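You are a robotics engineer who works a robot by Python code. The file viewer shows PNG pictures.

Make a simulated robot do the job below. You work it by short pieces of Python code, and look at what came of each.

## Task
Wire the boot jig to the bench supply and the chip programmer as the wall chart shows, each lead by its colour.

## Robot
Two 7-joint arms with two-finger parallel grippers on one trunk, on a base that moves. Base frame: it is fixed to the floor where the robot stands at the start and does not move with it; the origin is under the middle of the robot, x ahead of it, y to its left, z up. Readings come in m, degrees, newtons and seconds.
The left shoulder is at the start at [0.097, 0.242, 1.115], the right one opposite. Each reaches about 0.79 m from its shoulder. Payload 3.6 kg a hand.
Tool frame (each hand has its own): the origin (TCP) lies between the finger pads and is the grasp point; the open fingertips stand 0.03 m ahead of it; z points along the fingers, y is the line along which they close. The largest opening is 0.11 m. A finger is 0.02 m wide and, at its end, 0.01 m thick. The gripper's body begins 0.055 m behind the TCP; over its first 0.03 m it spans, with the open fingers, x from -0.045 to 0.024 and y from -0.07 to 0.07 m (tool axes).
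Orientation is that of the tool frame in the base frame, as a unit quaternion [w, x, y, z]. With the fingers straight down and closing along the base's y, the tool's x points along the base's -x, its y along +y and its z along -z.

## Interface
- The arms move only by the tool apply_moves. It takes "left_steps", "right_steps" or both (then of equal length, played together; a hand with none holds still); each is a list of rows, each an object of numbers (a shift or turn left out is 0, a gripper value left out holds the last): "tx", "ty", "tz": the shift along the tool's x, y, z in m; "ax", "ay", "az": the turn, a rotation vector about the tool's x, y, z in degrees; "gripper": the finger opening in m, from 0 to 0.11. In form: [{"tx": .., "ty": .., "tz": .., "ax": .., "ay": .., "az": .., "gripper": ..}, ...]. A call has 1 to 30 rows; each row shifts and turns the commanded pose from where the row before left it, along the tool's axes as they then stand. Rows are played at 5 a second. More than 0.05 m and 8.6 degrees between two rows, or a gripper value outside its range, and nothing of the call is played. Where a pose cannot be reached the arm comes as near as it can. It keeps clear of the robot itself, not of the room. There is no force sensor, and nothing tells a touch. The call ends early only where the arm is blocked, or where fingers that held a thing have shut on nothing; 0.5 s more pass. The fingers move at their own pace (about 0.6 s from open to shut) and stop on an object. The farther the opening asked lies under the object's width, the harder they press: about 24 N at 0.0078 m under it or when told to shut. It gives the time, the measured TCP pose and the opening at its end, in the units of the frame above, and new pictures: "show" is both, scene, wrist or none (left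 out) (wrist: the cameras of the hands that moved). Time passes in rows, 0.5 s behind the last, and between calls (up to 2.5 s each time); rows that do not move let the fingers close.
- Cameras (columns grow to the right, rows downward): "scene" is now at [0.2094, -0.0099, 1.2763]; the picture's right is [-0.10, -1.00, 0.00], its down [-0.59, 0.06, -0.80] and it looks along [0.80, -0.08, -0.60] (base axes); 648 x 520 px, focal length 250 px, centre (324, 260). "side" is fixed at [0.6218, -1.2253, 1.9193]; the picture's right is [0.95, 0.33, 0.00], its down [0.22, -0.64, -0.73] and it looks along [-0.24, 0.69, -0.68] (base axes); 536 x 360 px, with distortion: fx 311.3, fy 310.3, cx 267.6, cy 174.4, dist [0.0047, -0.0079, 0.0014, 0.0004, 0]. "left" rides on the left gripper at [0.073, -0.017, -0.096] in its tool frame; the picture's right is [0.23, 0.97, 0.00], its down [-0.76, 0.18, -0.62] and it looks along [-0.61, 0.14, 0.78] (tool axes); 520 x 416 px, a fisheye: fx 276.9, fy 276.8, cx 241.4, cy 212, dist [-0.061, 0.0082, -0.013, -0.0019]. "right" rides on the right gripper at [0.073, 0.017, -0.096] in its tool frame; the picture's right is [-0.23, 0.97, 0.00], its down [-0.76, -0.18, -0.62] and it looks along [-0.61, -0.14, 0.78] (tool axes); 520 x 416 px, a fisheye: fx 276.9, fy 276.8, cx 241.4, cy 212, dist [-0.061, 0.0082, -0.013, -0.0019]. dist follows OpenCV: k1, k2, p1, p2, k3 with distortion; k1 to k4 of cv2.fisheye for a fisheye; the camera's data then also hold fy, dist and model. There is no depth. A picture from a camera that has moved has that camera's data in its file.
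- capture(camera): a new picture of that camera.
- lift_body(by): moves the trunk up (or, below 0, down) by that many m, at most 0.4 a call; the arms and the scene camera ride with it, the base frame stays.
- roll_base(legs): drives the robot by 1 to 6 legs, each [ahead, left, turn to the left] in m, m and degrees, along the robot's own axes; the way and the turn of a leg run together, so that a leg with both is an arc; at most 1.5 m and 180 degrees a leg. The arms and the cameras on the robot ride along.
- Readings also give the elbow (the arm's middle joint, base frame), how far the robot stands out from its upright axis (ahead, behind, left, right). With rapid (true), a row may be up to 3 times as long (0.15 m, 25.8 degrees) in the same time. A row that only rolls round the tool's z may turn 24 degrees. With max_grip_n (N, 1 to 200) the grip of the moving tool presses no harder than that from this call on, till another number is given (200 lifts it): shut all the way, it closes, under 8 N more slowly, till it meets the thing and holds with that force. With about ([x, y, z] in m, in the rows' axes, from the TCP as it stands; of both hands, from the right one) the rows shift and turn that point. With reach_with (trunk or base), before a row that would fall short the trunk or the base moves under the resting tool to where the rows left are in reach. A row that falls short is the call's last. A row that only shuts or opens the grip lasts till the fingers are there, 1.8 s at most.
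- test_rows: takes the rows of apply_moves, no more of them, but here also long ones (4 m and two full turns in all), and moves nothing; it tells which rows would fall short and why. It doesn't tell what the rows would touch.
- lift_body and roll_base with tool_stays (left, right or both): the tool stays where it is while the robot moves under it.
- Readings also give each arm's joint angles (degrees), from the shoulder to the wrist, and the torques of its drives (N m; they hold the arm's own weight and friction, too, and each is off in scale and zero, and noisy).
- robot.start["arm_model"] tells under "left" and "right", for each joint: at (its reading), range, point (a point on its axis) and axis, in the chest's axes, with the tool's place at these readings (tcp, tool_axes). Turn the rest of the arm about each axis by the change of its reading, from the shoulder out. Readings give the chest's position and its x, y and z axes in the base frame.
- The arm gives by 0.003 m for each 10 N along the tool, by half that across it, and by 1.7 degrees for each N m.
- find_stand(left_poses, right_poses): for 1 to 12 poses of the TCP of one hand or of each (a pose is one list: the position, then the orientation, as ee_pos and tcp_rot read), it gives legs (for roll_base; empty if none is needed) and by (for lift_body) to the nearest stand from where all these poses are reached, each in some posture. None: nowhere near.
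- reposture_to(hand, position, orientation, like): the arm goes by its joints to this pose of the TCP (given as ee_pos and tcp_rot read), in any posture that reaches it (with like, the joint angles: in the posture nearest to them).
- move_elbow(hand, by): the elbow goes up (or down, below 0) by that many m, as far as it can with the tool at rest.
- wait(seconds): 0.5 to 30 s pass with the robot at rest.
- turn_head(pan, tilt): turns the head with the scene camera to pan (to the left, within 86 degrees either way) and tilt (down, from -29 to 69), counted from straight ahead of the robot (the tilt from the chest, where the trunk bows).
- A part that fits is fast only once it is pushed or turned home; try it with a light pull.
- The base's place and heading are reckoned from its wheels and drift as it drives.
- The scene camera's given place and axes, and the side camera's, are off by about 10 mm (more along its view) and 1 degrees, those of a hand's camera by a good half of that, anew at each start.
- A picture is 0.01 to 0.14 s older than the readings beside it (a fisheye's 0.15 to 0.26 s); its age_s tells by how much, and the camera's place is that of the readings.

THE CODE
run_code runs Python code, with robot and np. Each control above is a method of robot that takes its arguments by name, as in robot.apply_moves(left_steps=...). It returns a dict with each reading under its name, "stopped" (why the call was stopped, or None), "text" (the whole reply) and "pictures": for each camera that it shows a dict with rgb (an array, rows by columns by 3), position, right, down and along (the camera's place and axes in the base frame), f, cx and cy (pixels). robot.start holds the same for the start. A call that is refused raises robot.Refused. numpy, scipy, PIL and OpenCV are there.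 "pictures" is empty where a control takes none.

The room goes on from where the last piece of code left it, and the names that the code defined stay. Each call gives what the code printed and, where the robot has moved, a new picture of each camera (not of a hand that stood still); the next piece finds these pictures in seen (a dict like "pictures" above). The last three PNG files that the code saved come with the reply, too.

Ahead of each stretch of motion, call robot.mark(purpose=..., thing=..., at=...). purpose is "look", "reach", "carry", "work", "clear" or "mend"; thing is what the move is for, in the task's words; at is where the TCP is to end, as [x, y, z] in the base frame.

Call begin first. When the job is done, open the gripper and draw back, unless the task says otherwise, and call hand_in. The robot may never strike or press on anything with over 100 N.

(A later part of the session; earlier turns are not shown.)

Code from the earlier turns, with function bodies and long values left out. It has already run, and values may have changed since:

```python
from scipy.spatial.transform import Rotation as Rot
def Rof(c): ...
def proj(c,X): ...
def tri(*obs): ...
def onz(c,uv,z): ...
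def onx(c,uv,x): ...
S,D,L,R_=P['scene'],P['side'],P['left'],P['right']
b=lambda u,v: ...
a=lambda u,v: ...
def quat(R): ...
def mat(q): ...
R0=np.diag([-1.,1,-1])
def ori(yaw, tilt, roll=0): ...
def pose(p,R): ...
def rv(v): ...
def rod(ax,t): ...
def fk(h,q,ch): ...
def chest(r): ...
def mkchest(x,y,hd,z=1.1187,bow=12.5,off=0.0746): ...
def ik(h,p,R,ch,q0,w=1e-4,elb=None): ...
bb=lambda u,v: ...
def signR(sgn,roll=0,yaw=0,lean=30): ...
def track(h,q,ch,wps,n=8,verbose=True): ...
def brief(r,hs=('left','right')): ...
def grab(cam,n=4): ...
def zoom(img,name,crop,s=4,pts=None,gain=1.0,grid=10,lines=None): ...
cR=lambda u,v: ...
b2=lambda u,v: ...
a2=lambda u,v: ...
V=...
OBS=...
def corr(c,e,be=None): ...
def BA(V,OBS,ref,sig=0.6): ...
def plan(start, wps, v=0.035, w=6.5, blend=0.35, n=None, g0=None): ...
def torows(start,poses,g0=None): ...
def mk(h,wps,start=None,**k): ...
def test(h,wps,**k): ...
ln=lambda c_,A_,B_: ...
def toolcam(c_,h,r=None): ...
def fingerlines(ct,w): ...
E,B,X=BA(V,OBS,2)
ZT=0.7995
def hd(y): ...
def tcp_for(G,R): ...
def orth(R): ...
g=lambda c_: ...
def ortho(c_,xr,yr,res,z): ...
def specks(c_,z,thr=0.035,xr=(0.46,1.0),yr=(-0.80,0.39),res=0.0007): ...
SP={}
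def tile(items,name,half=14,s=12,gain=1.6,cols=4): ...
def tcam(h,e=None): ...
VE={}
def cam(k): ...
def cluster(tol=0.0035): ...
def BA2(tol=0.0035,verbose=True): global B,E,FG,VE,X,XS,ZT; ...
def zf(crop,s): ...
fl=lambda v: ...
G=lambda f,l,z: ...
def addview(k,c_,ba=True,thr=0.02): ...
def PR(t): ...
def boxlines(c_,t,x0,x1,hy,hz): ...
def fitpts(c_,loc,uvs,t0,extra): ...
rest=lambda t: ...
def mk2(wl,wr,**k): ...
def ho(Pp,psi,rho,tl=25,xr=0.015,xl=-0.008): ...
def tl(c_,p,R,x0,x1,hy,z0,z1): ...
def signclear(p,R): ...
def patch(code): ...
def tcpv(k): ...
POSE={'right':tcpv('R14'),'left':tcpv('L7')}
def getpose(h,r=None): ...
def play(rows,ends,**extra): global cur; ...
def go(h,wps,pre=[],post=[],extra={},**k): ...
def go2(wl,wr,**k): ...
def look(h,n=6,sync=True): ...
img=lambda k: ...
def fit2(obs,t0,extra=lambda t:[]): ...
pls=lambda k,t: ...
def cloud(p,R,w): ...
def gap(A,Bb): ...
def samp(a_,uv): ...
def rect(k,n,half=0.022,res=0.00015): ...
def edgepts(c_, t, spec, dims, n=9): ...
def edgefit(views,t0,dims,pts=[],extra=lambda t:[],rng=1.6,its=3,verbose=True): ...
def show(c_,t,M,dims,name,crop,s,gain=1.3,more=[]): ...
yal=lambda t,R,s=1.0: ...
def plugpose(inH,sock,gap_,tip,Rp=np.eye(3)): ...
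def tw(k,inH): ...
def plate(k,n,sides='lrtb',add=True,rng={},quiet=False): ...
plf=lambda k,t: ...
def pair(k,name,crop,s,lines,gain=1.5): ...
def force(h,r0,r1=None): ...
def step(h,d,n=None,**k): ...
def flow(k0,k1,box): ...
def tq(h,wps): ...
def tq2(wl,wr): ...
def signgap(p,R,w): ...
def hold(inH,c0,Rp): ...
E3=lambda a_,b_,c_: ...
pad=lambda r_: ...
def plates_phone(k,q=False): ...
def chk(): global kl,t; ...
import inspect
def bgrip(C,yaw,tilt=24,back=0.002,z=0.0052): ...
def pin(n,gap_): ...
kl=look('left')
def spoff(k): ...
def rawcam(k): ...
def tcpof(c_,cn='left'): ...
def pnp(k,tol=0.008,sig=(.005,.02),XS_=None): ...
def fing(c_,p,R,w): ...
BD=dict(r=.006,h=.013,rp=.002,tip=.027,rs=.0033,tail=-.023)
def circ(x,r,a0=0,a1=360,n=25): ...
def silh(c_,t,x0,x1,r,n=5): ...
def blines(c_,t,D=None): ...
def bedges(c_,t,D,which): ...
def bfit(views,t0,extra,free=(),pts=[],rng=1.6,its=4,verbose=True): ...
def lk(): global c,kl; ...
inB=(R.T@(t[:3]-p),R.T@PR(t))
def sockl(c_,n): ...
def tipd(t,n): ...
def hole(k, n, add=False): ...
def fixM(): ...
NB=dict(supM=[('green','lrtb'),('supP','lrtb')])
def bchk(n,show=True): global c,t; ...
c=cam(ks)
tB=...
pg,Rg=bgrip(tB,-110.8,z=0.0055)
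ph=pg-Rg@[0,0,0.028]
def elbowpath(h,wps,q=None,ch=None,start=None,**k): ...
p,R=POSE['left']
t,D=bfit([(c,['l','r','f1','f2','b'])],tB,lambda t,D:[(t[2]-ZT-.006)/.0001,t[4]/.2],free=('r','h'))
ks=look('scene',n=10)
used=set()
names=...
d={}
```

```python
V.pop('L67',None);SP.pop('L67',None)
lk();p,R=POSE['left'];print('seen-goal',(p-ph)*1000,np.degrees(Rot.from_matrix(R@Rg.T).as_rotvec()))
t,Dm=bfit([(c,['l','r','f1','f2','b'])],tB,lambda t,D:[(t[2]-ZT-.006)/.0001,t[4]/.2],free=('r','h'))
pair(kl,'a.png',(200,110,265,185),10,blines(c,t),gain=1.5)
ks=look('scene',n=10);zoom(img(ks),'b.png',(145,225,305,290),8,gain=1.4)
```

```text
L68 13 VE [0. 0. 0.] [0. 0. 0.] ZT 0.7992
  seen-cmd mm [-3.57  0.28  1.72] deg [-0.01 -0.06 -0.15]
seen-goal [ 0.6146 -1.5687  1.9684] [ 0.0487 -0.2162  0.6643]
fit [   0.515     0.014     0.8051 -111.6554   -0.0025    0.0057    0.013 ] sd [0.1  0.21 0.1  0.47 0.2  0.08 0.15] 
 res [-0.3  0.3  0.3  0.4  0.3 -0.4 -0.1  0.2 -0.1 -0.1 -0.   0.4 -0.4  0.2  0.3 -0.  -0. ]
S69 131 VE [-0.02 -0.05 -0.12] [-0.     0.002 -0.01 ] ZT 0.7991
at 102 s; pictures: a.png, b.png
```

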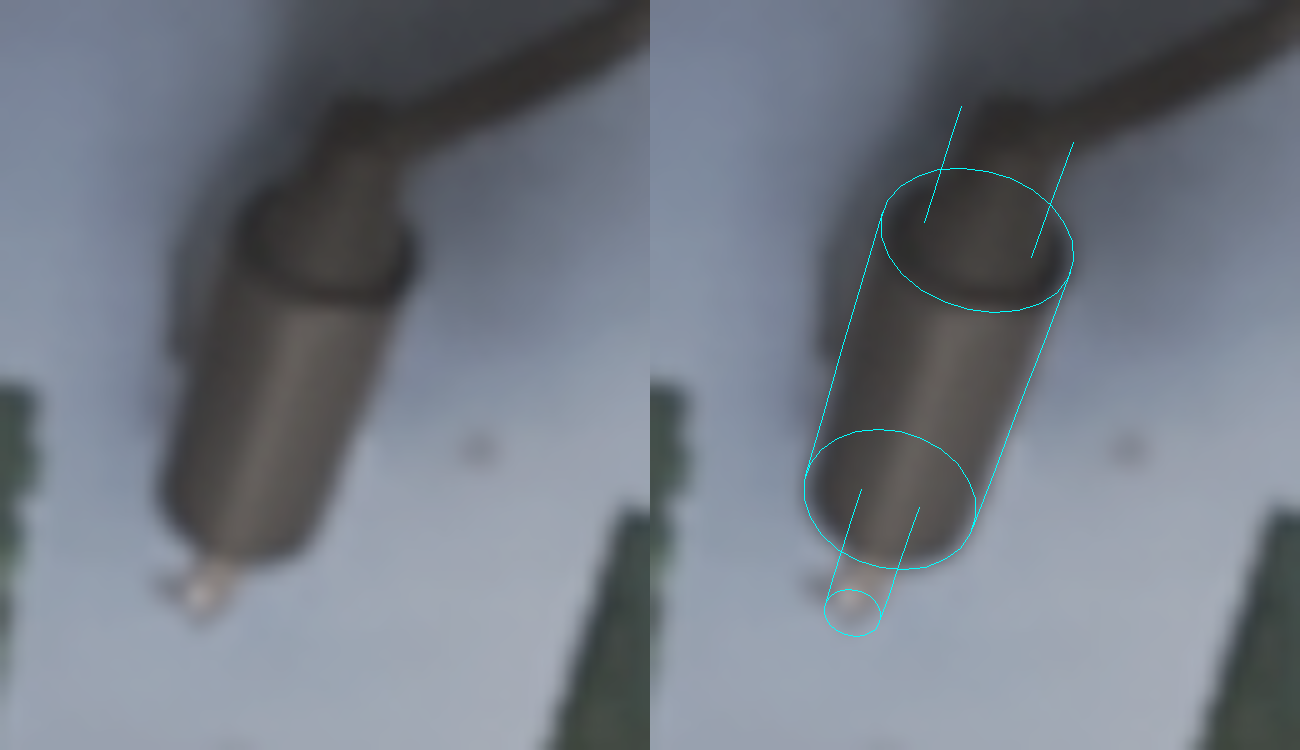

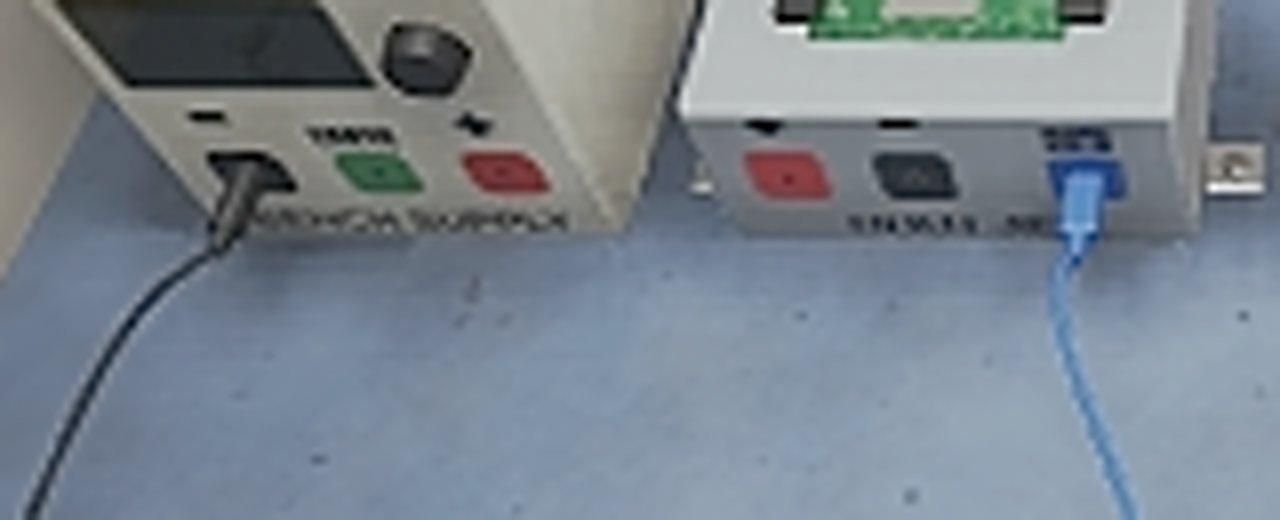

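```python
kprev=kl;cur=robot.wait(seconds=0.5);print(cur['left_ee_pos'],cur['left_joint angles'])
lk();p,R=POSE['left'];print('seen-goal',(p-ph)*1000,np.degrees(Rot.from_matrix(R@Rg.T).as_rotvec()),flow(kprev,kl,(300,100,420,230)))
print(V[kl][0]['rd'],V[kprev][0]['rd'])
q=np.array(cur['left_joint angles']);p_,Rq,pts,ax=fk('left',q,chest(cur))
J=np.hstack([np.cross(ax,p_-pts)*1000*np.pi/180,ax]);print(np.round(J,2))
pr,Rr=tcpof(rawcam(kl));print((p-pr)*1000,np.degrees(Rot.from_matrix(R@Rr.T).as_rotvec()))
```

```text
[0.5216, 0.0375, 0.86] [81.9, 45.6, -124.8, 125.1, 84.1, -49.5, -29.8]
L70 14 VE [0.41 0.99 1.11] [0.037 0.061 0.043] ZT 0.7991
  seen-cmd mm [-3.44  0.49 -0.16] deg [ 0.01  0.13 -0.71]
seen-goal [-2.8297 -1.0802  1.804 ] [ 0.0617 -0.0911 -0.0484] [-0.09 -0.12]
{'stopped': None, 'taken': ''} {'stopped': None, 'taken': ''}
[[ 6.74  1.52  3.44  0.22 -0.98 -0.  ]
 [ 0.64  5.22 -0.42  0.23  0.05  0.97]
 [ 6.01 -2.89  3.7  -0.51 -0.85  0.16]
 [-5.28 -4.25  3.37 -0.66  0.26 -0.7 ]
 [-2.03 -0.72  0.61 -0.16  0.87  0.47]
 [ 0.52 -2.64  1.01 -0.77  0.09  0.63]
 [-0.   -0.    0.    0.14  0.38  0.91]]
[ 0.3565 -1.4731  0.2403] [ 0.0303 -0.0712  0.0308]
at 102 s; pictures: scene, side
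```

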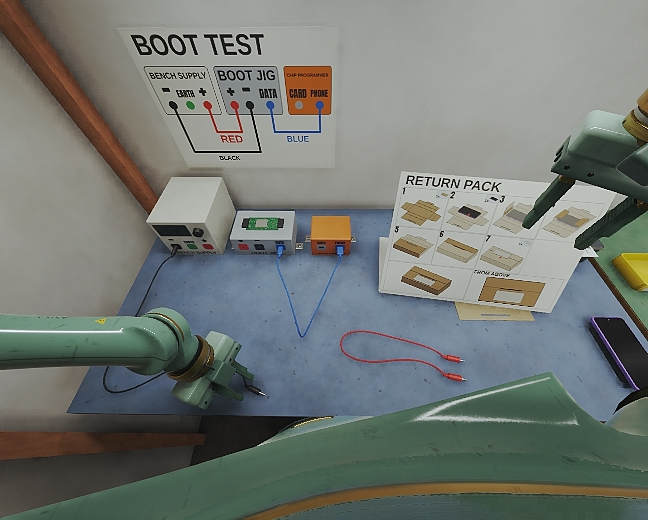

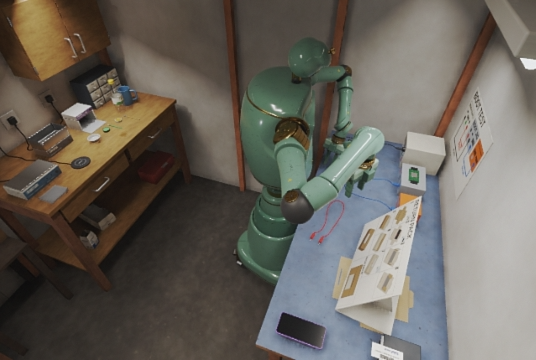

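```python
tB,Dm=bfit([(c,['l','r','f1','f2','b'])],t,lambda t,D:[(t[2]-ZT-.006)/.0001,t[4]/.2],free=('r','h'))
pg,Rg=bgrip(tB,tB[3]+0.3,z=0.0054,back=0.0028)
go('left',[(pg,Rg)],n=4,post=[{},{'gripper':0.0}])
lk();p,R=POSE['left'];print('seen-goal',(p-pg)*1000,np.degrees(Rot.from_matrix(R@Rg.T).as_rotvec()),'tip z',((p+R@[0,0,.03])[2]-ZT)*1000)
t,Dm=bfit([(c,['l','f1','f2','b'])],tB,lambda t,D:[(t[2]-ZT-.006)/.0001,t[4]/.2,(t[3]-tB[3])/1])
inB1=inB;inB=(R.T@(t[:3]-p),R.T@PR(t));print(inB[0]*1000,inB[1][:,0]);k0=kl
pair(kl,'a.png',(195,135,270,215),10,blines(c,t),gain=1.8)
```

```text
fit [   0.5144    0.0138    0.8051 -111.8892   -0.0014    0.0057    0.0129] sd [0.1  0.21 0.1  0.48 0.2  0.08 0.15] 
 res [-0.3  0.4  0.1  0.6 -0.1 -0.4  0.   0.  -0.  -0.  -0.   0.  -0.4  0.3  0.2 -0.  -0. ]
t 103.7 stopped None base [0.3054, -0.1534, 13.0] chest [0.3413, -0.1444, 1.2572] out [0.362, 0.315, 0.508, 0.619]
  left [0.5199, 0.0279, 0.8333] [0.117, 0.81, 0.548, -0.172] w 0.0108 q [77.7, 42.3, -124.7, 120.8, 81.2, -47.6, -30.6] tq [9.66, 1.74, 3.85, 3.39, 0.16, 0.35, 0.11] elb [0.4897, 0.3368, 1.1648]
   left 6 rows; err mm [-0.1  0.1  1.4] deg [-0.04 -0.05 -0.24]
L71 14 VE [-0.85  2.03  0.86] [ 0.233 -0.052 -0.094] ZT 0.7991
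  seen-cmd mm [-1.03  0.55  0.45] deg [ 0.21  0.09 -0.34]
seen-goal [-0.925   0.3832  0.2699] [ 0.0435  0.0883 -0.3072] tip z 5.673379706201631
fit [   0.5153    0.0155    0.8051 -113.0879    0.0118] sd [0.23 0.51 0.1  1.09 0.2 ] 
 res [ 0.9 -0.  -0.8 -0.  -1.7  3.1 -0.3 -0.1 -0.7  0.   0.   0.  -0.   0.1 -1.2]
[-1.0264  1.3492 30.0988] [-0.9133 -0.0208  0.4067]
at 104 s; pictures: scene, left, side, a.png
```

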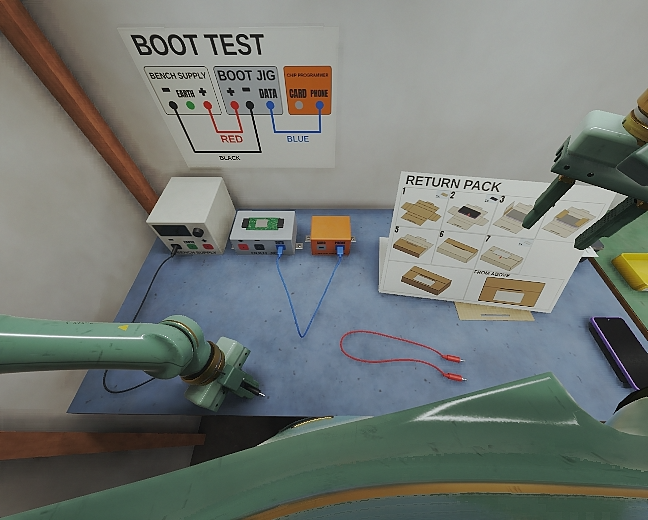

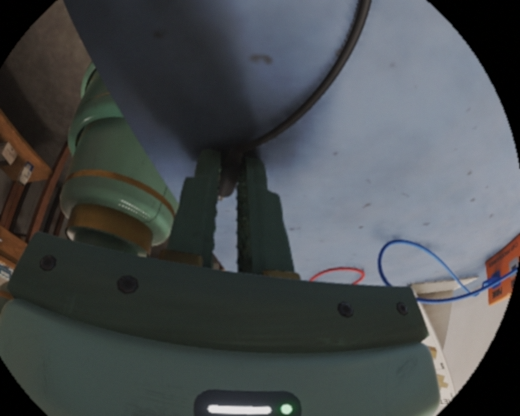

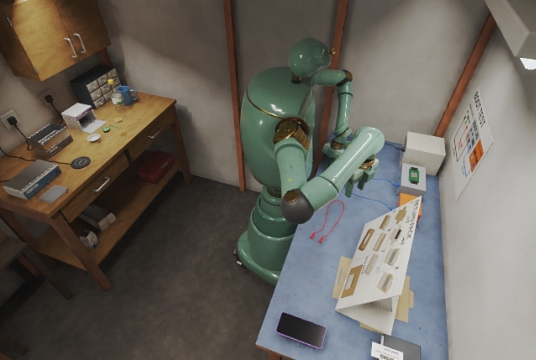

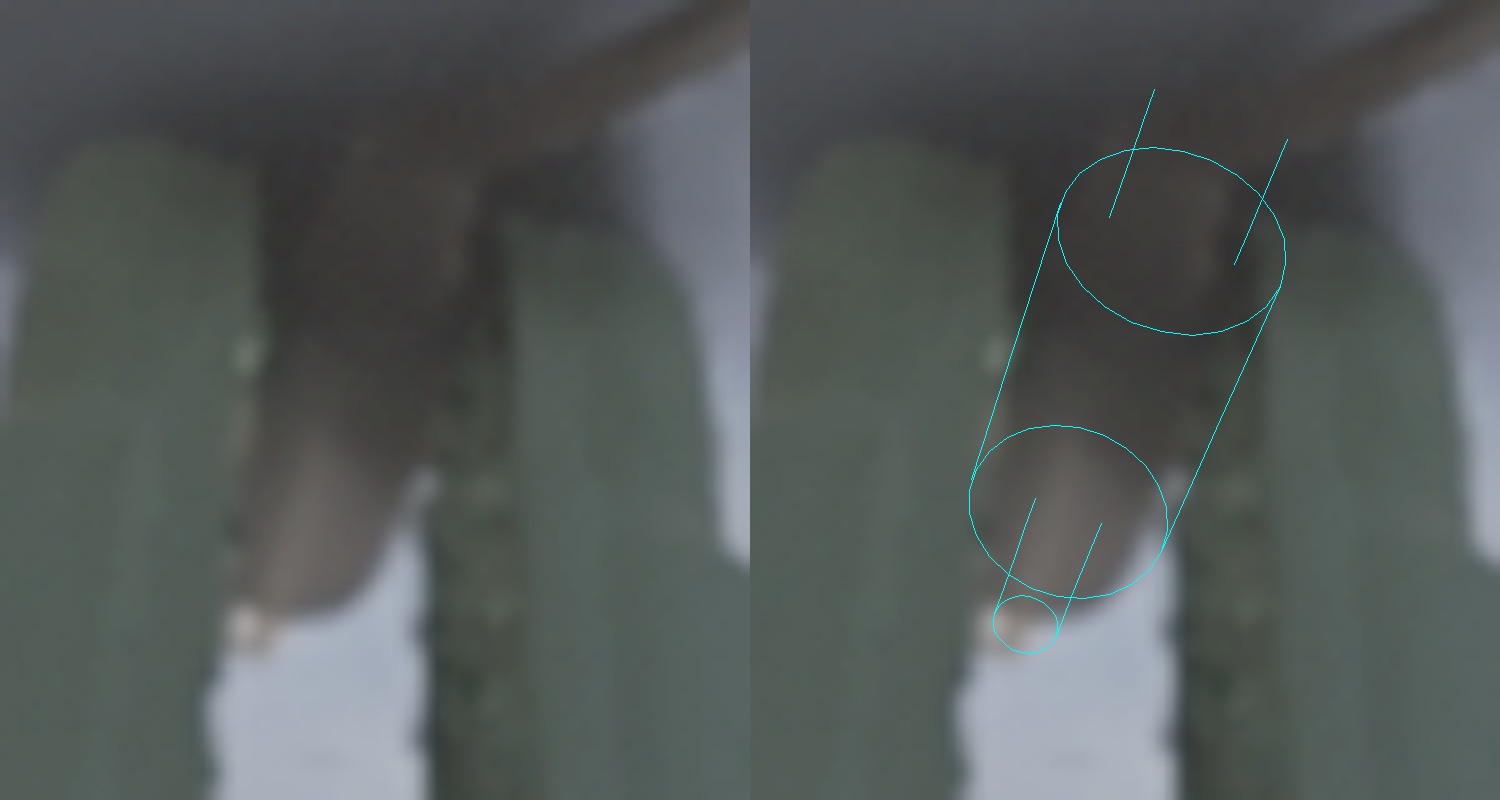

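```python
def inhand(kref,inref,box=(219,189,235,205)):
    p,R=tcpv(kl);ct=tcam('left');sh=flow(kref,kl,box);loc=np.array([BD['h']+.002,0,.005])
    uv=proj(ct,inref[0]+inref[1]@loc)+sh
    ax=R@[0,1,0];f=np.cross(ax,[0,0,1.]);f/=np.linalg.norm(f);yaw=np.degrees(np.arctan2(f[1],f[0]))+0.2;Rp=PR([0,0,0,yaw,0,0])
    P_=onz(cam(kl),uv,ZT+.006+loc[2])-Rp@loc;print('shift',sh,'world',P_,yaw)
    return R.T@(P_-p),R.T@Rp
inB=inhand('L58',inB1);print(inB[0]*1000,inB[1][:,0],'before closing',R.T@(tB[:3]-p)*1000)
t=tw(kl,inB);pair(kl,'a.png',(195,135,270,215),10,blines(c,t),gain=1.8)
pp,Rp=plugpose(inB,X['jigM'],0.005,BD['tip']+.001)
W=[(p+[0.018,-0.008,0.045],ori(-107,24)),((0.66,0.05,0.893),ori(-55,24)),((0.775,0.056,0.875),ori(-5,24)),(pp,Rp)]
print(elbowpath('left',W,v=0.03,w=7,blend=0.5)[0][:8]);test('left',W,v=0.03,w=7,blend=0.5)
```

```text
shift [-0.24 -1.39] world [0.5126 0.0136 0.8051] -111.69636245927717
[-3.532  -0.4577 31.2153] [-0.9136  0.0035  0.4066] before closing [-2.7066  1.128  30.8395]
[[0.49  0.335 1.17  0.09  0.   ]
 [0.492 0.337 1.18  0.089 0.   ]
 [0.492 0.34  1.19  0.087 0.   ]
 [0.488 0.343 1.192 0.083 0.   ]
 [0.486 0.345 1.192 0.079 0.   ]
 [0.484 0.346 1.192 0.077 0.   ]
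 [0.483 0.347 1.192 0.076 0.   ]
 [0.483 0.346 1.19  0.077 0.   ]]
20 rows
every row is in reach
at 104 s; pictures: scene, side, a.png
```

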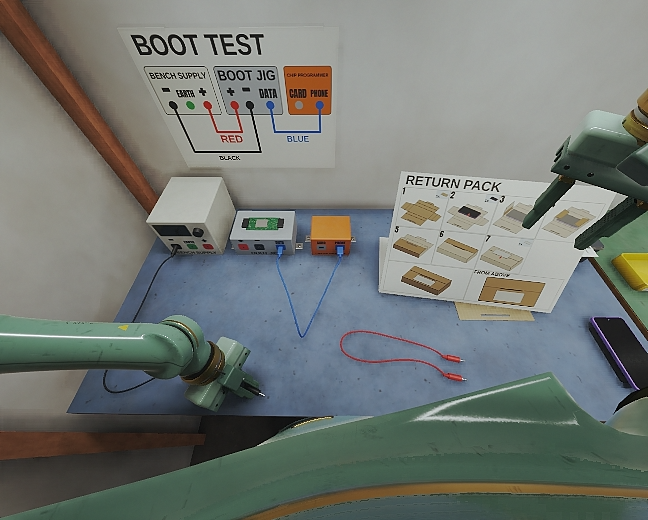

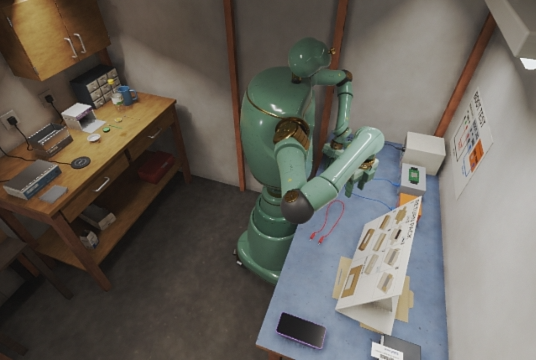

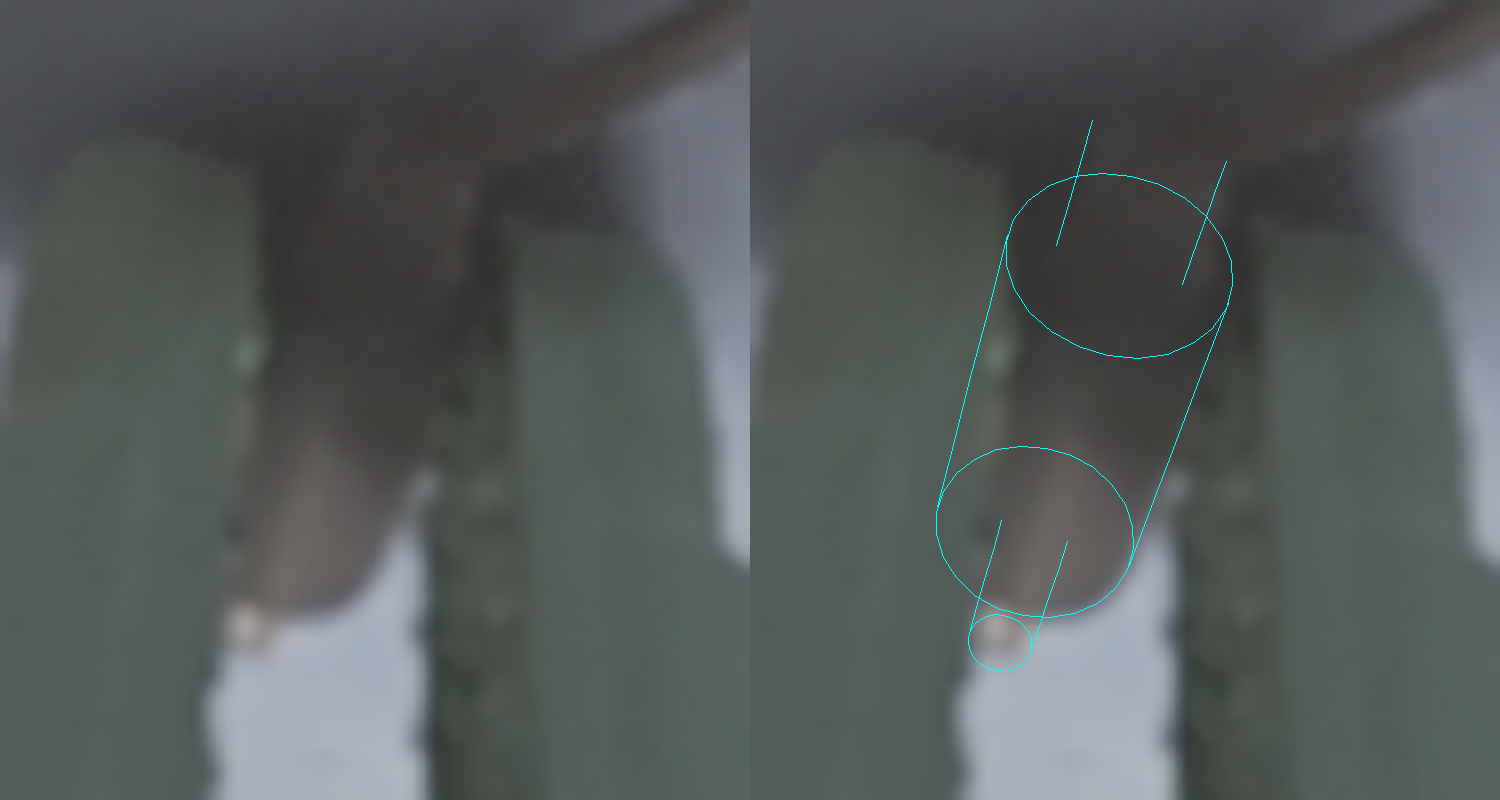

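```python
pp,Rp=plugpose(inB,X['jigM'],0.007,BD['tip']+.001);W[-1]=(pp,Rp)
robot.mark(purpose='carry',thing='black lead, second plug to jig minus',at=list(pp))
go('left',W,v=0.03,w=7,blend=0.5,post=[{}])
NB['jigM']=[('jigP','lrtb')]
bchk('jigM');rfree=cur;k0=kl
```

```text
t 108.1 stopped None base [0.3054, -0.1533, 13.0] chest [0.3415, -0.1445, 1.257] out [0.569, 0.315, 0.405, 0.619]
  left [0.8206, 0.0534, 0.8663] [0.206, -0.001, 0.979, -0.003] w 0.011 q [74.9, 22.7, -100.2, 82.6, 68.9, -66.8, 80.3] tq [15.58, 0.56, 5.86, 1.88, -0.31, 0.14, 0.16] elb [0.5582, 0.2483, 1.1462]
   left 21 rows; err mm [1.2 2.2 0.2] deg [-0.26  0.23  0.24]
L72 17 VE [ 1.37 -1.77 -1.14] [-0.254  0.063  0.245] ZT 0.7991
  seen-cmd mm [ 1.95  3.5  -0.87] deg [0.01 0.1  0.19]
L72 jigP {'l': -0.63, 'r': -0.16, 't': -0.19, 'b': -0.0} [ 0.   -0.24 -0.09]
[ 0.8362  0.054   0.839  -0.053  -0.1687 -0.2039] front,tip [-20.65   3.36   0.09] [-7.15  3.35  0.13] slip [6.42 1.21] VE [ 2.3 -1.9 -2.5]
at 108 s; pictures: scene, left, side, a.png, b.png
```

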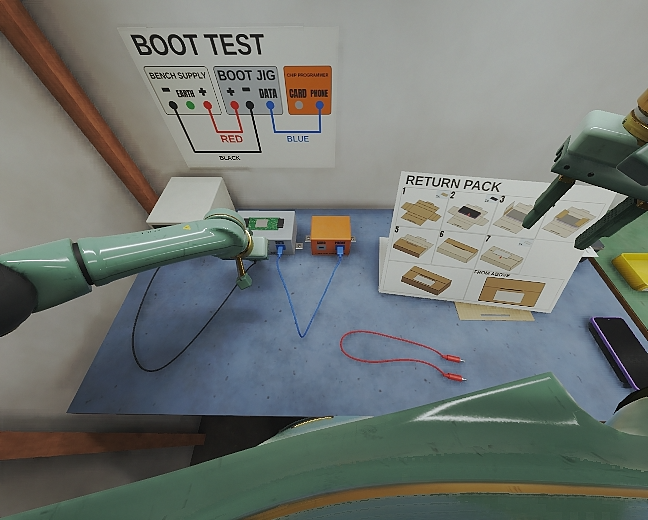

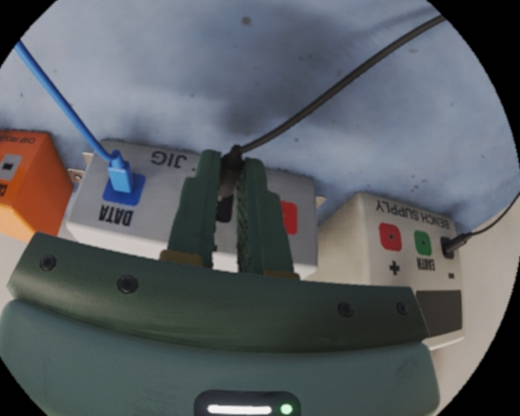

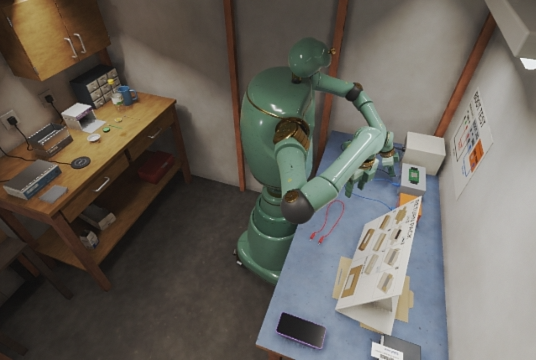

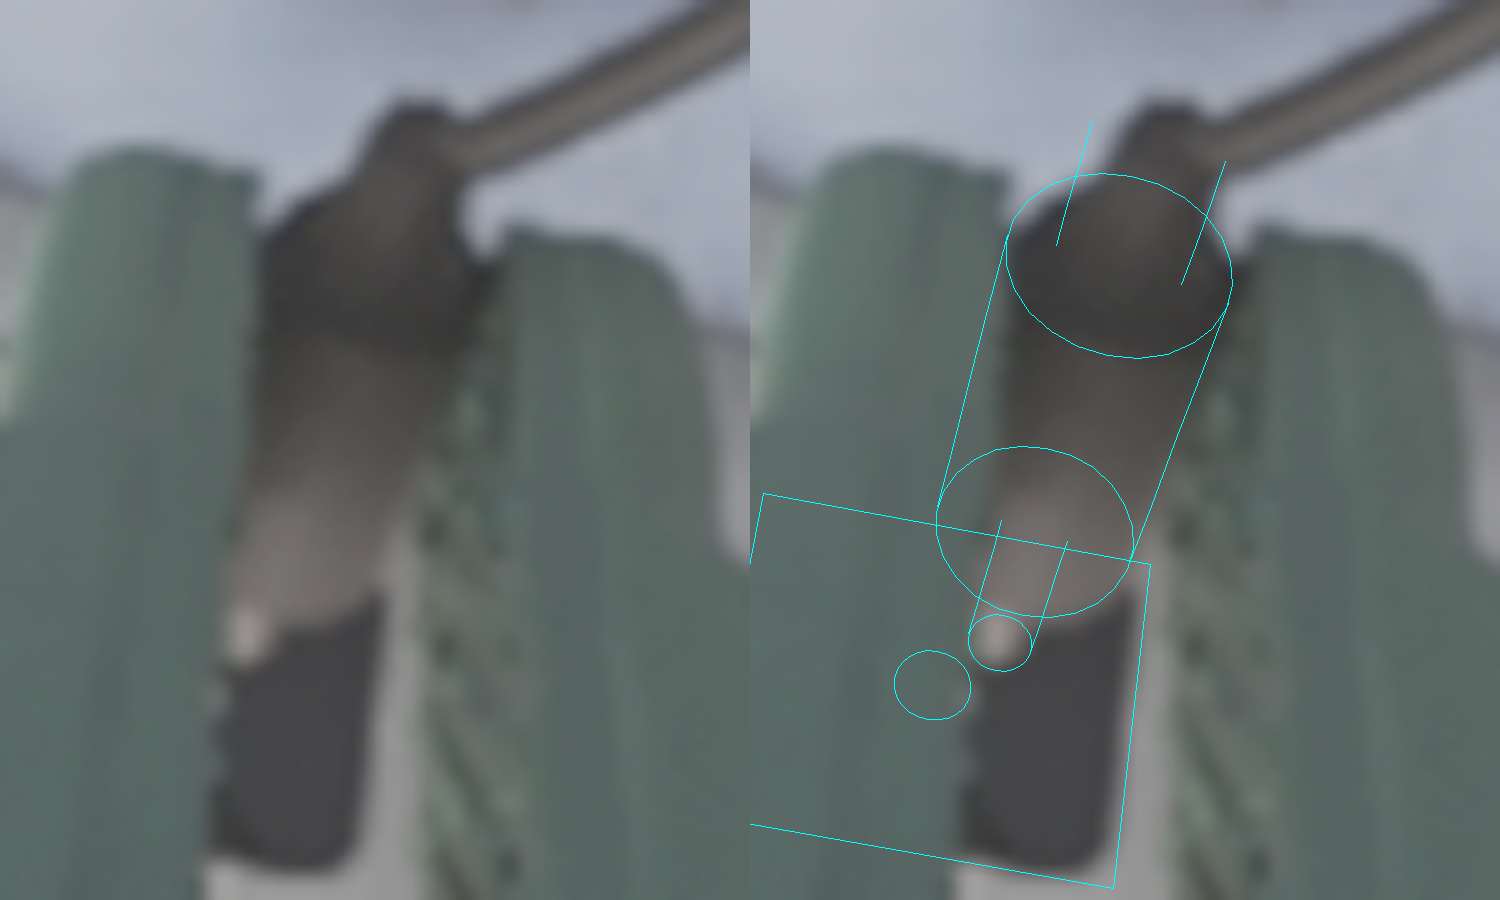

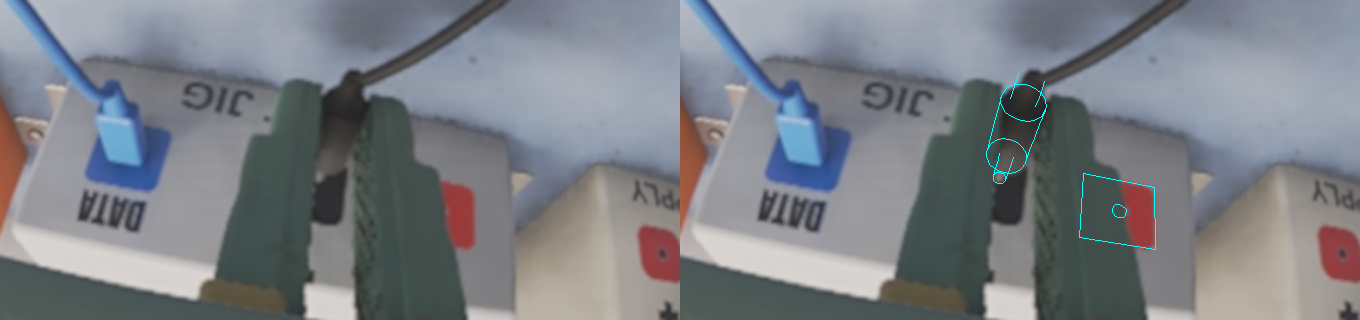

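```python
OBS['jigP'].pop(kl,None)
NB['jigM']=[('jigD','lrt',dict(l=(-.004,.007),r=(.002,.008))),('supP','lrtb',{}),('green','lrtb',{})]
NB['supM']=[('green','lrtb',{}),('supP','lrtb',{})]
def bchk(n,show=True,new=True):
    global t,c
    if new: lk()
    for it in range(2):
        for m,sd_,rg in NB[n]: plate(kl,m,sd_,rng=rg,quiet=(it==0))
        BA2(0.0025,False)
    fixM();POSE['left']=tcpv(kl);t=tw(kl,inB);c=cam(kl)
    print(np.round(t,4),'front,tip',*tipd(t,n),'slip',flow(k0,kl,(226,140,246,160)),'VE',np.round(VE[kl][:3]*1000,1))
    if show:
        pair(kl,'a.png',(195,135,270,225),10,blines(c,t)+sockl(c,n),gain=1.8)
        zoom(img(kl),'b.png',(20,110,480,280),3,lines=blines(c,t)+sum([sockl(c,m) for m in('jigD','jigM','jigP','supP','green')],[]),gain=1.4)
BA2(0.0025,False);bchk('jigM',new=False);spoff(kl)
```

```text
L72 jigD {'l': -0.14, 'r': -0.01, 't': -0.05} [ 0.   -0.06 -0.05]
L72 supP {'l': -0.42, 'r': -0.21, 't': -0.05, 'b': -0.17} [ 0.   -0.11  0.06]
L72 green {'l': -0.34, 'r': -0.3, 't': -0.32, 'b': -0.22} [ 0.   -0.02 -0.05]
[ 0.8362  0.0541  0.8389 -0.03   -0.0968 -0.191 ] front,tip [-20.55   3.42  -0.08] [-7.05  3.41 -0.06] slip [-0. -0.] VE [ 2.2 -1.9 -2.4]
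[0.758 0.176 0.799] [452. 104.] [0.2 0.1 0. ] 0.025
[0.743 0.129 0.799] [414.  50.] [ 0.5 -0.3 -0. ] 0.031
[0.758 0.176 0.799] [452. 104.] [0.1 0.3 0. ] 0.026
[0.761 0.255 0.799] [495. 147.] [ 0.2 -0.4  0. ] 0.022
[0.765 0.045 0.799] [246.  21.] [-0.5  0.1  0. ] 0.138
[0.778 0.25  0.799] [482. 156.] [ 0.1  0.1 -0. ] 0.055
[0.804 0.286 0.799] [481. 182.] [-0.  0. -0.] 0.023
[0.812 0.111 0.799] [333. 121.] [-0. -0.  0.] 0.055
[ 0.827 -0.114  0.799] [21. 95.] [ 0.1 -0.3 -0. ] 0.074
[0.835 0.202 0.799] [413. 176.] [ 0.1  0.2 -0. ] 0.051
[0.835 0.217 0.799] [424. 180.] [-0.2  0.   0. ] 0.079
[0.837 0.096 0.799] [296. 140.] [-0.1 -0.1 -0. ] 0.05
[0.846 0.216 0.799] [416. 186.] [-0.1 -0.   0. ] 0.111
[0.852 0.217 0.799] [412. 190.] [0.3 0.2 0. ] 0.056
at 108 s; pictures: a.png, b.png
```

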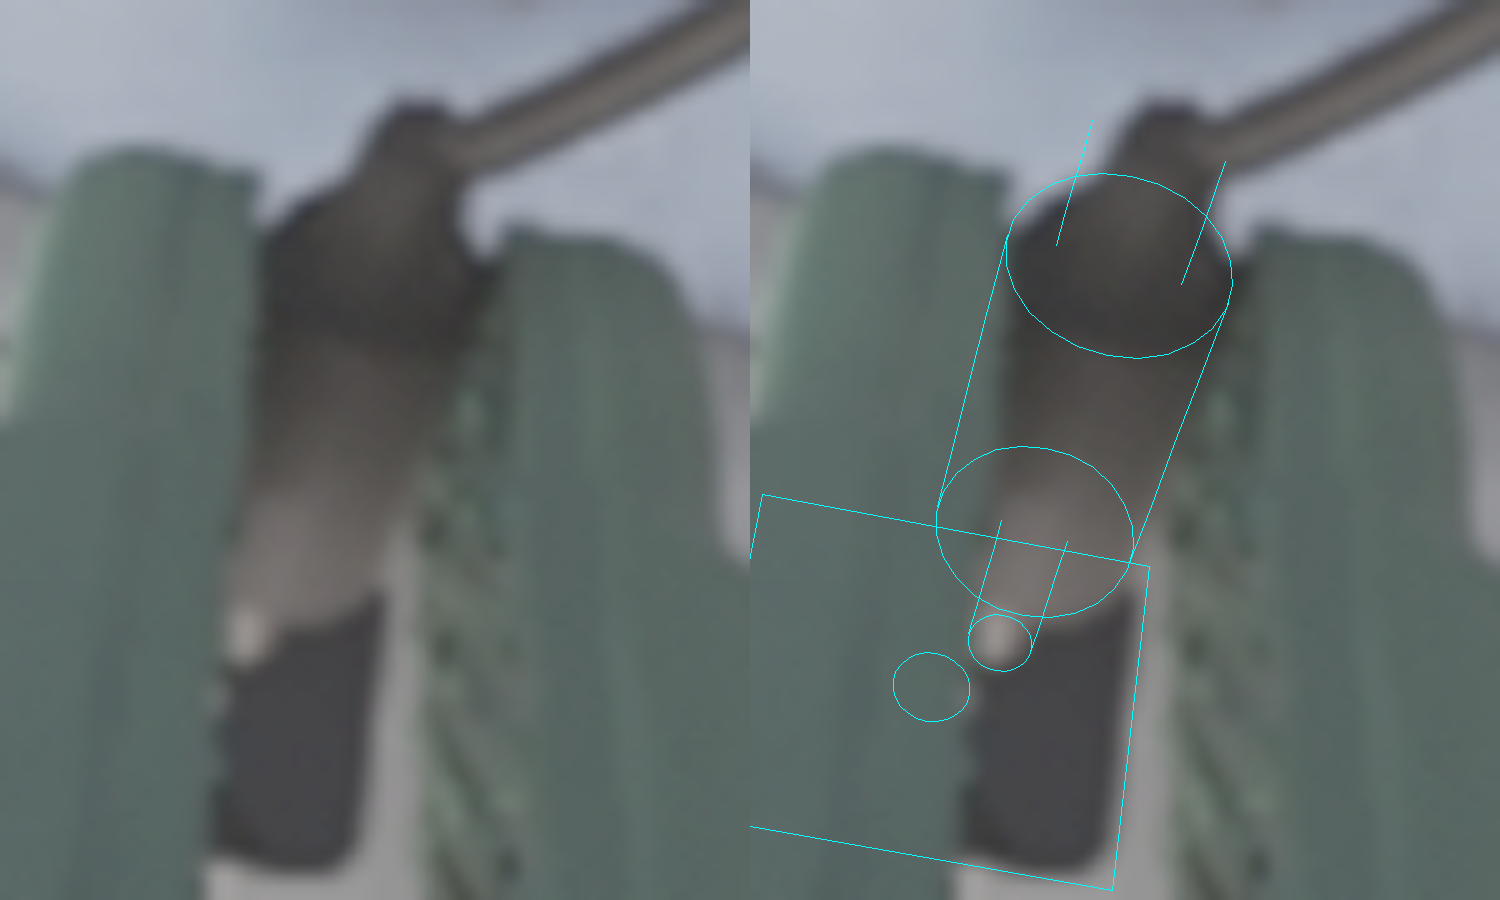

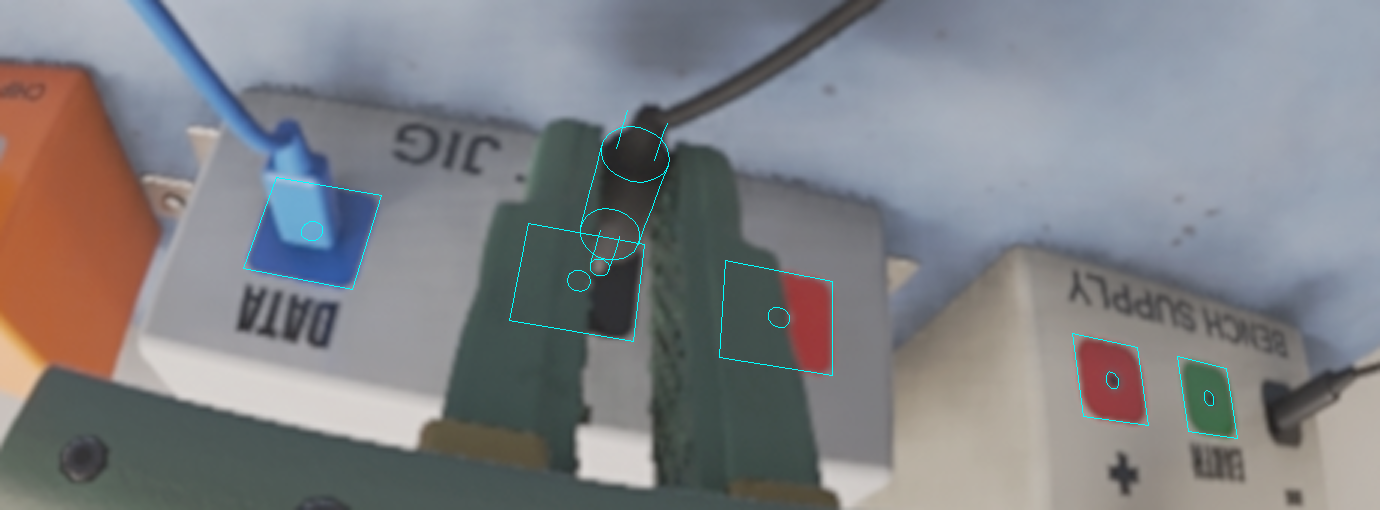

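```python
pp,Rp=plugpose(inB,X['jigM']+[0,.0002,0],0.002,BD['tip']+.001)
go('left',[(pp,Rp)],n=2,post=[{}])
bchk('jigM');rfree=cur
```

```text
t 109.0 stopped None base [0.3054, -0.1534, 13.0] chest [0.3414, -0.1443, 1.257] out [0.573, 0.315, 0.399, 0.619]
  left [0.825, 0.0503, 0.8652] [0.206, -0.001, 0.979, 0.002] w 0.011 q [74.9, 21.4, -100.1, 81.1, 69.1, -67.1, 80.1] tq [15.64, -0.45, 5.95, 1.66, -0.22, 0.13, 0.15] elb [0.56, 0.2419, 1.147]
   left 3 rows; err mm [ 0.6 -1.1 -0.9] deg [0.3  0.23 0.36]
L73 20 VE [ 1.16 -0.64  0.52] [ 0.039  0.007 -0.062] ZT 0.7991
  seen-cmd mm [ 2.38 -0.69 -0.96] deg [0.27 0.32 0.28]
L73 jigD {'l': -0.01, 'r': -0.11, 't': 0.04} [0.   0.05 0.04]
L73 supP {'l': -0.38, 'r': -0.29, 't': -0.02, 'b': -0.06} [ 0.   -0.04  0.02]
L73 green {'l': -0.29, 'r': -0.32, 't': -0.27, 'b': -0.25} [ 0.    0.02 -0.01]
[0.8425 0.0504 0.8379 0.2812 0.3206 0.2787] front,tip [-14.29  -0.22  -1.14] [-0.79 -0.15 -1.21] slip [ 0.25 -0.43] VE [ 1.2 -0.7  0.5]
at 109 s; pictures: scene, left, side, a.png, b.png
```

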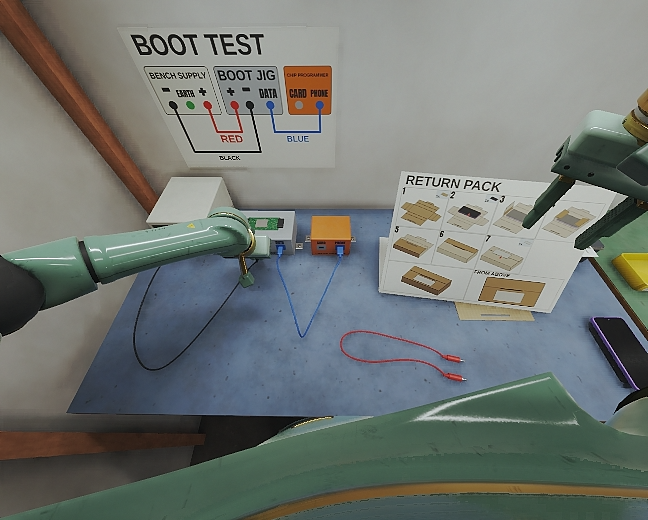

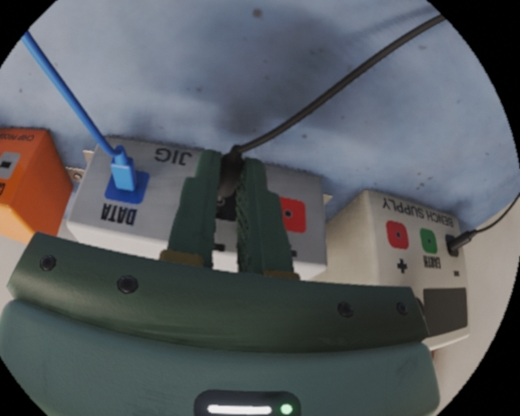

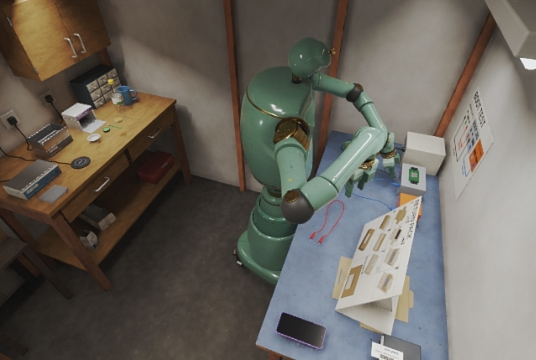

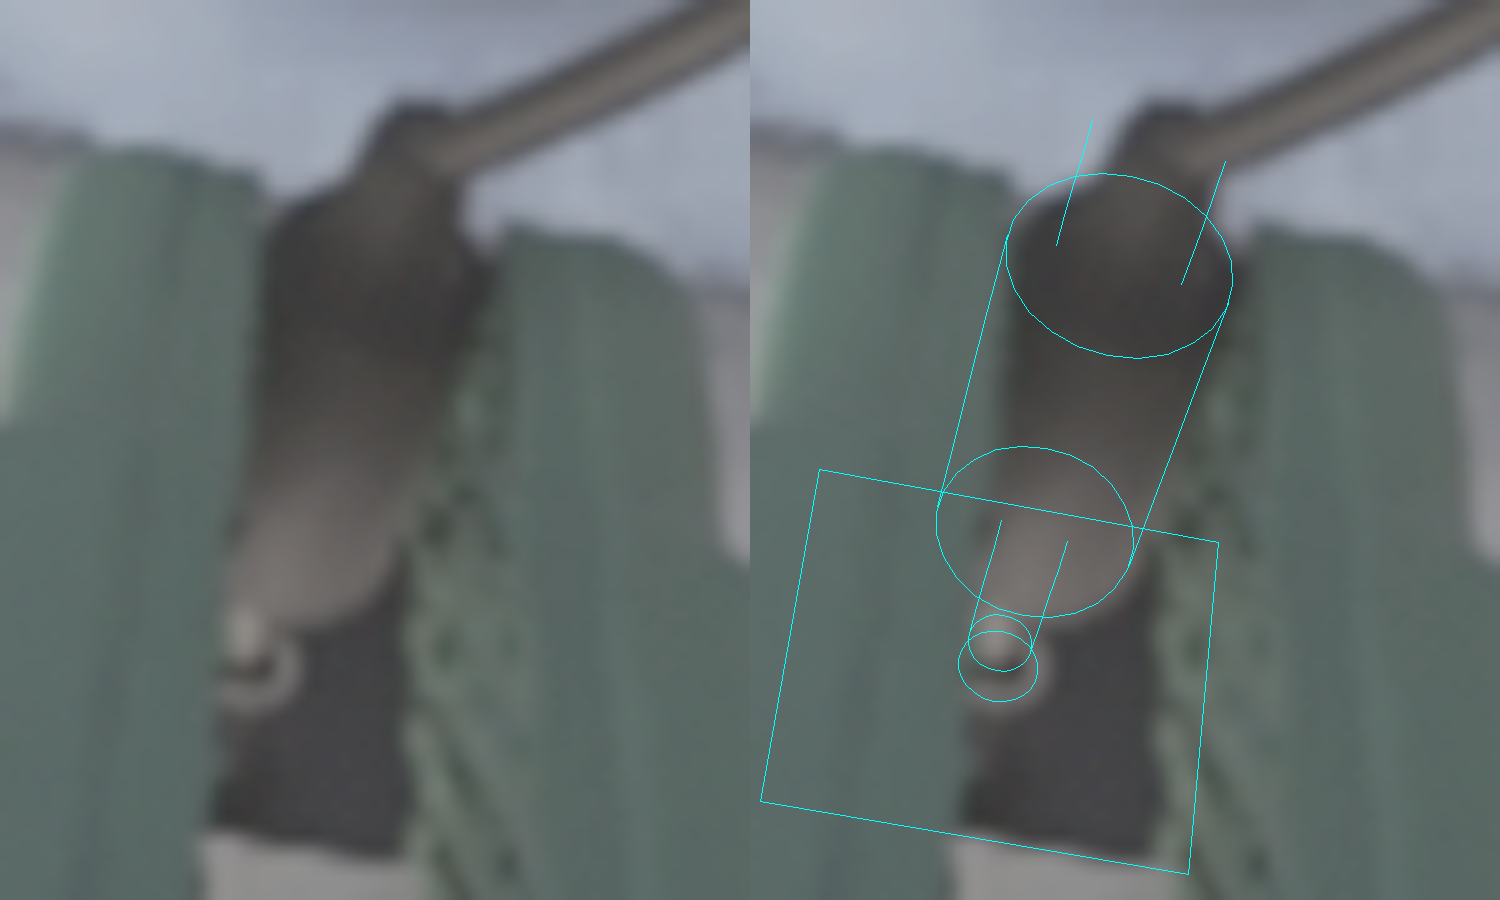

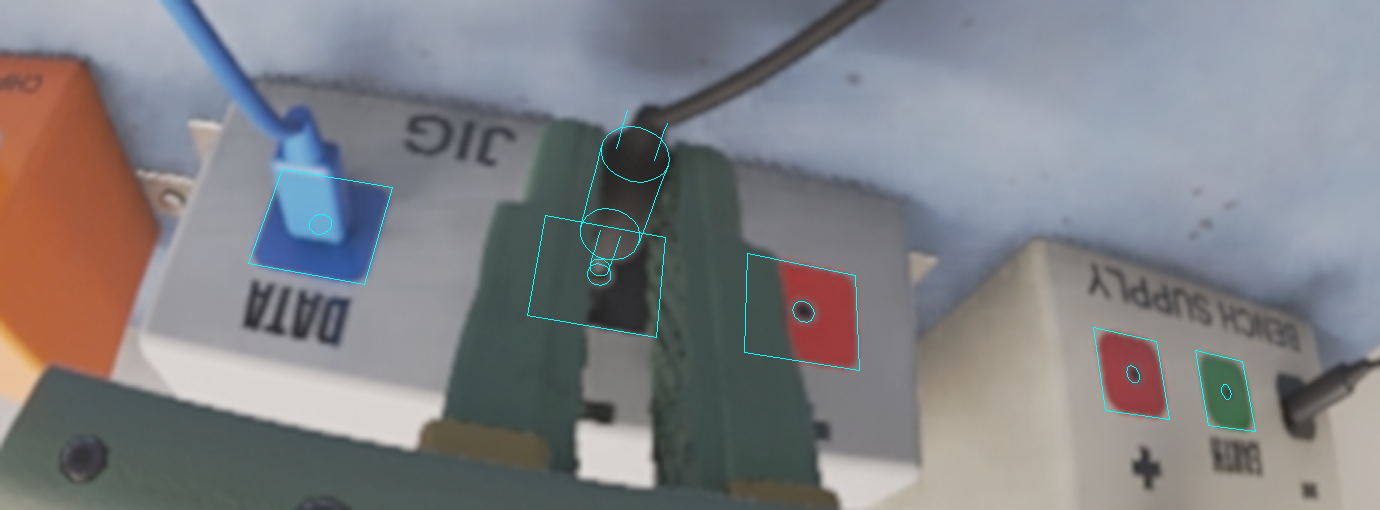

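```python
p,R=POSE['left'];x0=cur['left_ee_pos'][0]
robot.mark(purpose='work',thing='black lead, press plug into jig minus',at=list(p+[0.015,0,0.001]))
go('left',[(p+[0,.0003,.0011],R),(p+[0.008,.0003,.0011],R)],v=0.003,n=4,blend=0.1)
adv=cur['left_ee_pos'][0]-x0;print('advance',adv,force('left',rfree))
if adv>0.004:
    step('left',[0.013,0,0],n=5,post=[{}]);print('advance',cur['left_ee_pos'][0]-x0,force('left',rfree))
bchk('jigM')
```

```text
t 110.1 stopped None base [0.3054, -0.1533, 13.0] chest [0.3412, -0.1443, 1.257] out [0.579, 0.315, 0.394, 0.619]
  left [0.8321, 0.0503, 0.8651] [0.205, -0.001, 0.979, 0.001] w 0.0107 q [74.9, 20.4, -99.8, 78.9, 70.2, -66.7, 78.3] tq [16.67, 0.08, 7.24, 0.96, -0.83, 0.48, 0.04] elb [0.5646, 0.2394, 1.1442]
   left 4 rows; err mm [-2.6 -0.7 -1.1] deg [-0.09  0.02  0.06]
advance 0.007099999999999995 [ 5.3 -0.6 -0.9]
t 111.4 stopped None base [0.3053, -0.1534, 13.0] chest [0.339, -0.1434, 1.2571] out [0.589, 0.315, 0.386, 0.618]
  left [0.8426, 0.0507, 0.8661] [0.201, 0.001, 0.98, 0.002] w 0.0107 q [75.6, 18.6, -100.5, 75.0, 72.2, -65.2, 75.5] tq [20.02, -0.59, 8.38, 0.4, -1.73, 0.83, 0.15] elb [0.5669, 0.2294, 1.1479]
   left 6 rows; err mm [-5.1 -0.3 -0.1] deg [ 0.07  0.49 -0.14]
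advance 0.01760000000000006 [11.6 -1.1 -0.2]
L74 13 VE [-0.97  1.1  -0.07] [ 0.031  0.011 -0.052] ZT 0.7991
  seen-cmd mm [-4.74 -0.32 -0.76] deg [ 0.04  0.52 -0.05]
L74 jigD {'l': -0.06, 'r': -0.03, 't': -0.01} [ 0.   -0.01 -0.01]
L74 supP {'l': -0.38, 'r': -0.33, 't': -0.04, 'b': -0.09} [ 0.   -0.03  0.03]
L74 green {'l': -0.38, 'r': -0.32, 't': -0.29, 'b': -0.24} [ 0.   -0.03 -0.03]
[0.8586 0.0504 0.8381 0.2441 0.8776 0.292 ] front,tip [ 1.77 -0.18 -1.05] [15.27 -0.12 -1.26] slip [-0.07 -0.39] VE [-0.9  1.3 -0. ]
at 111 s; pictures: scene, left, side, a.png, b.png
```

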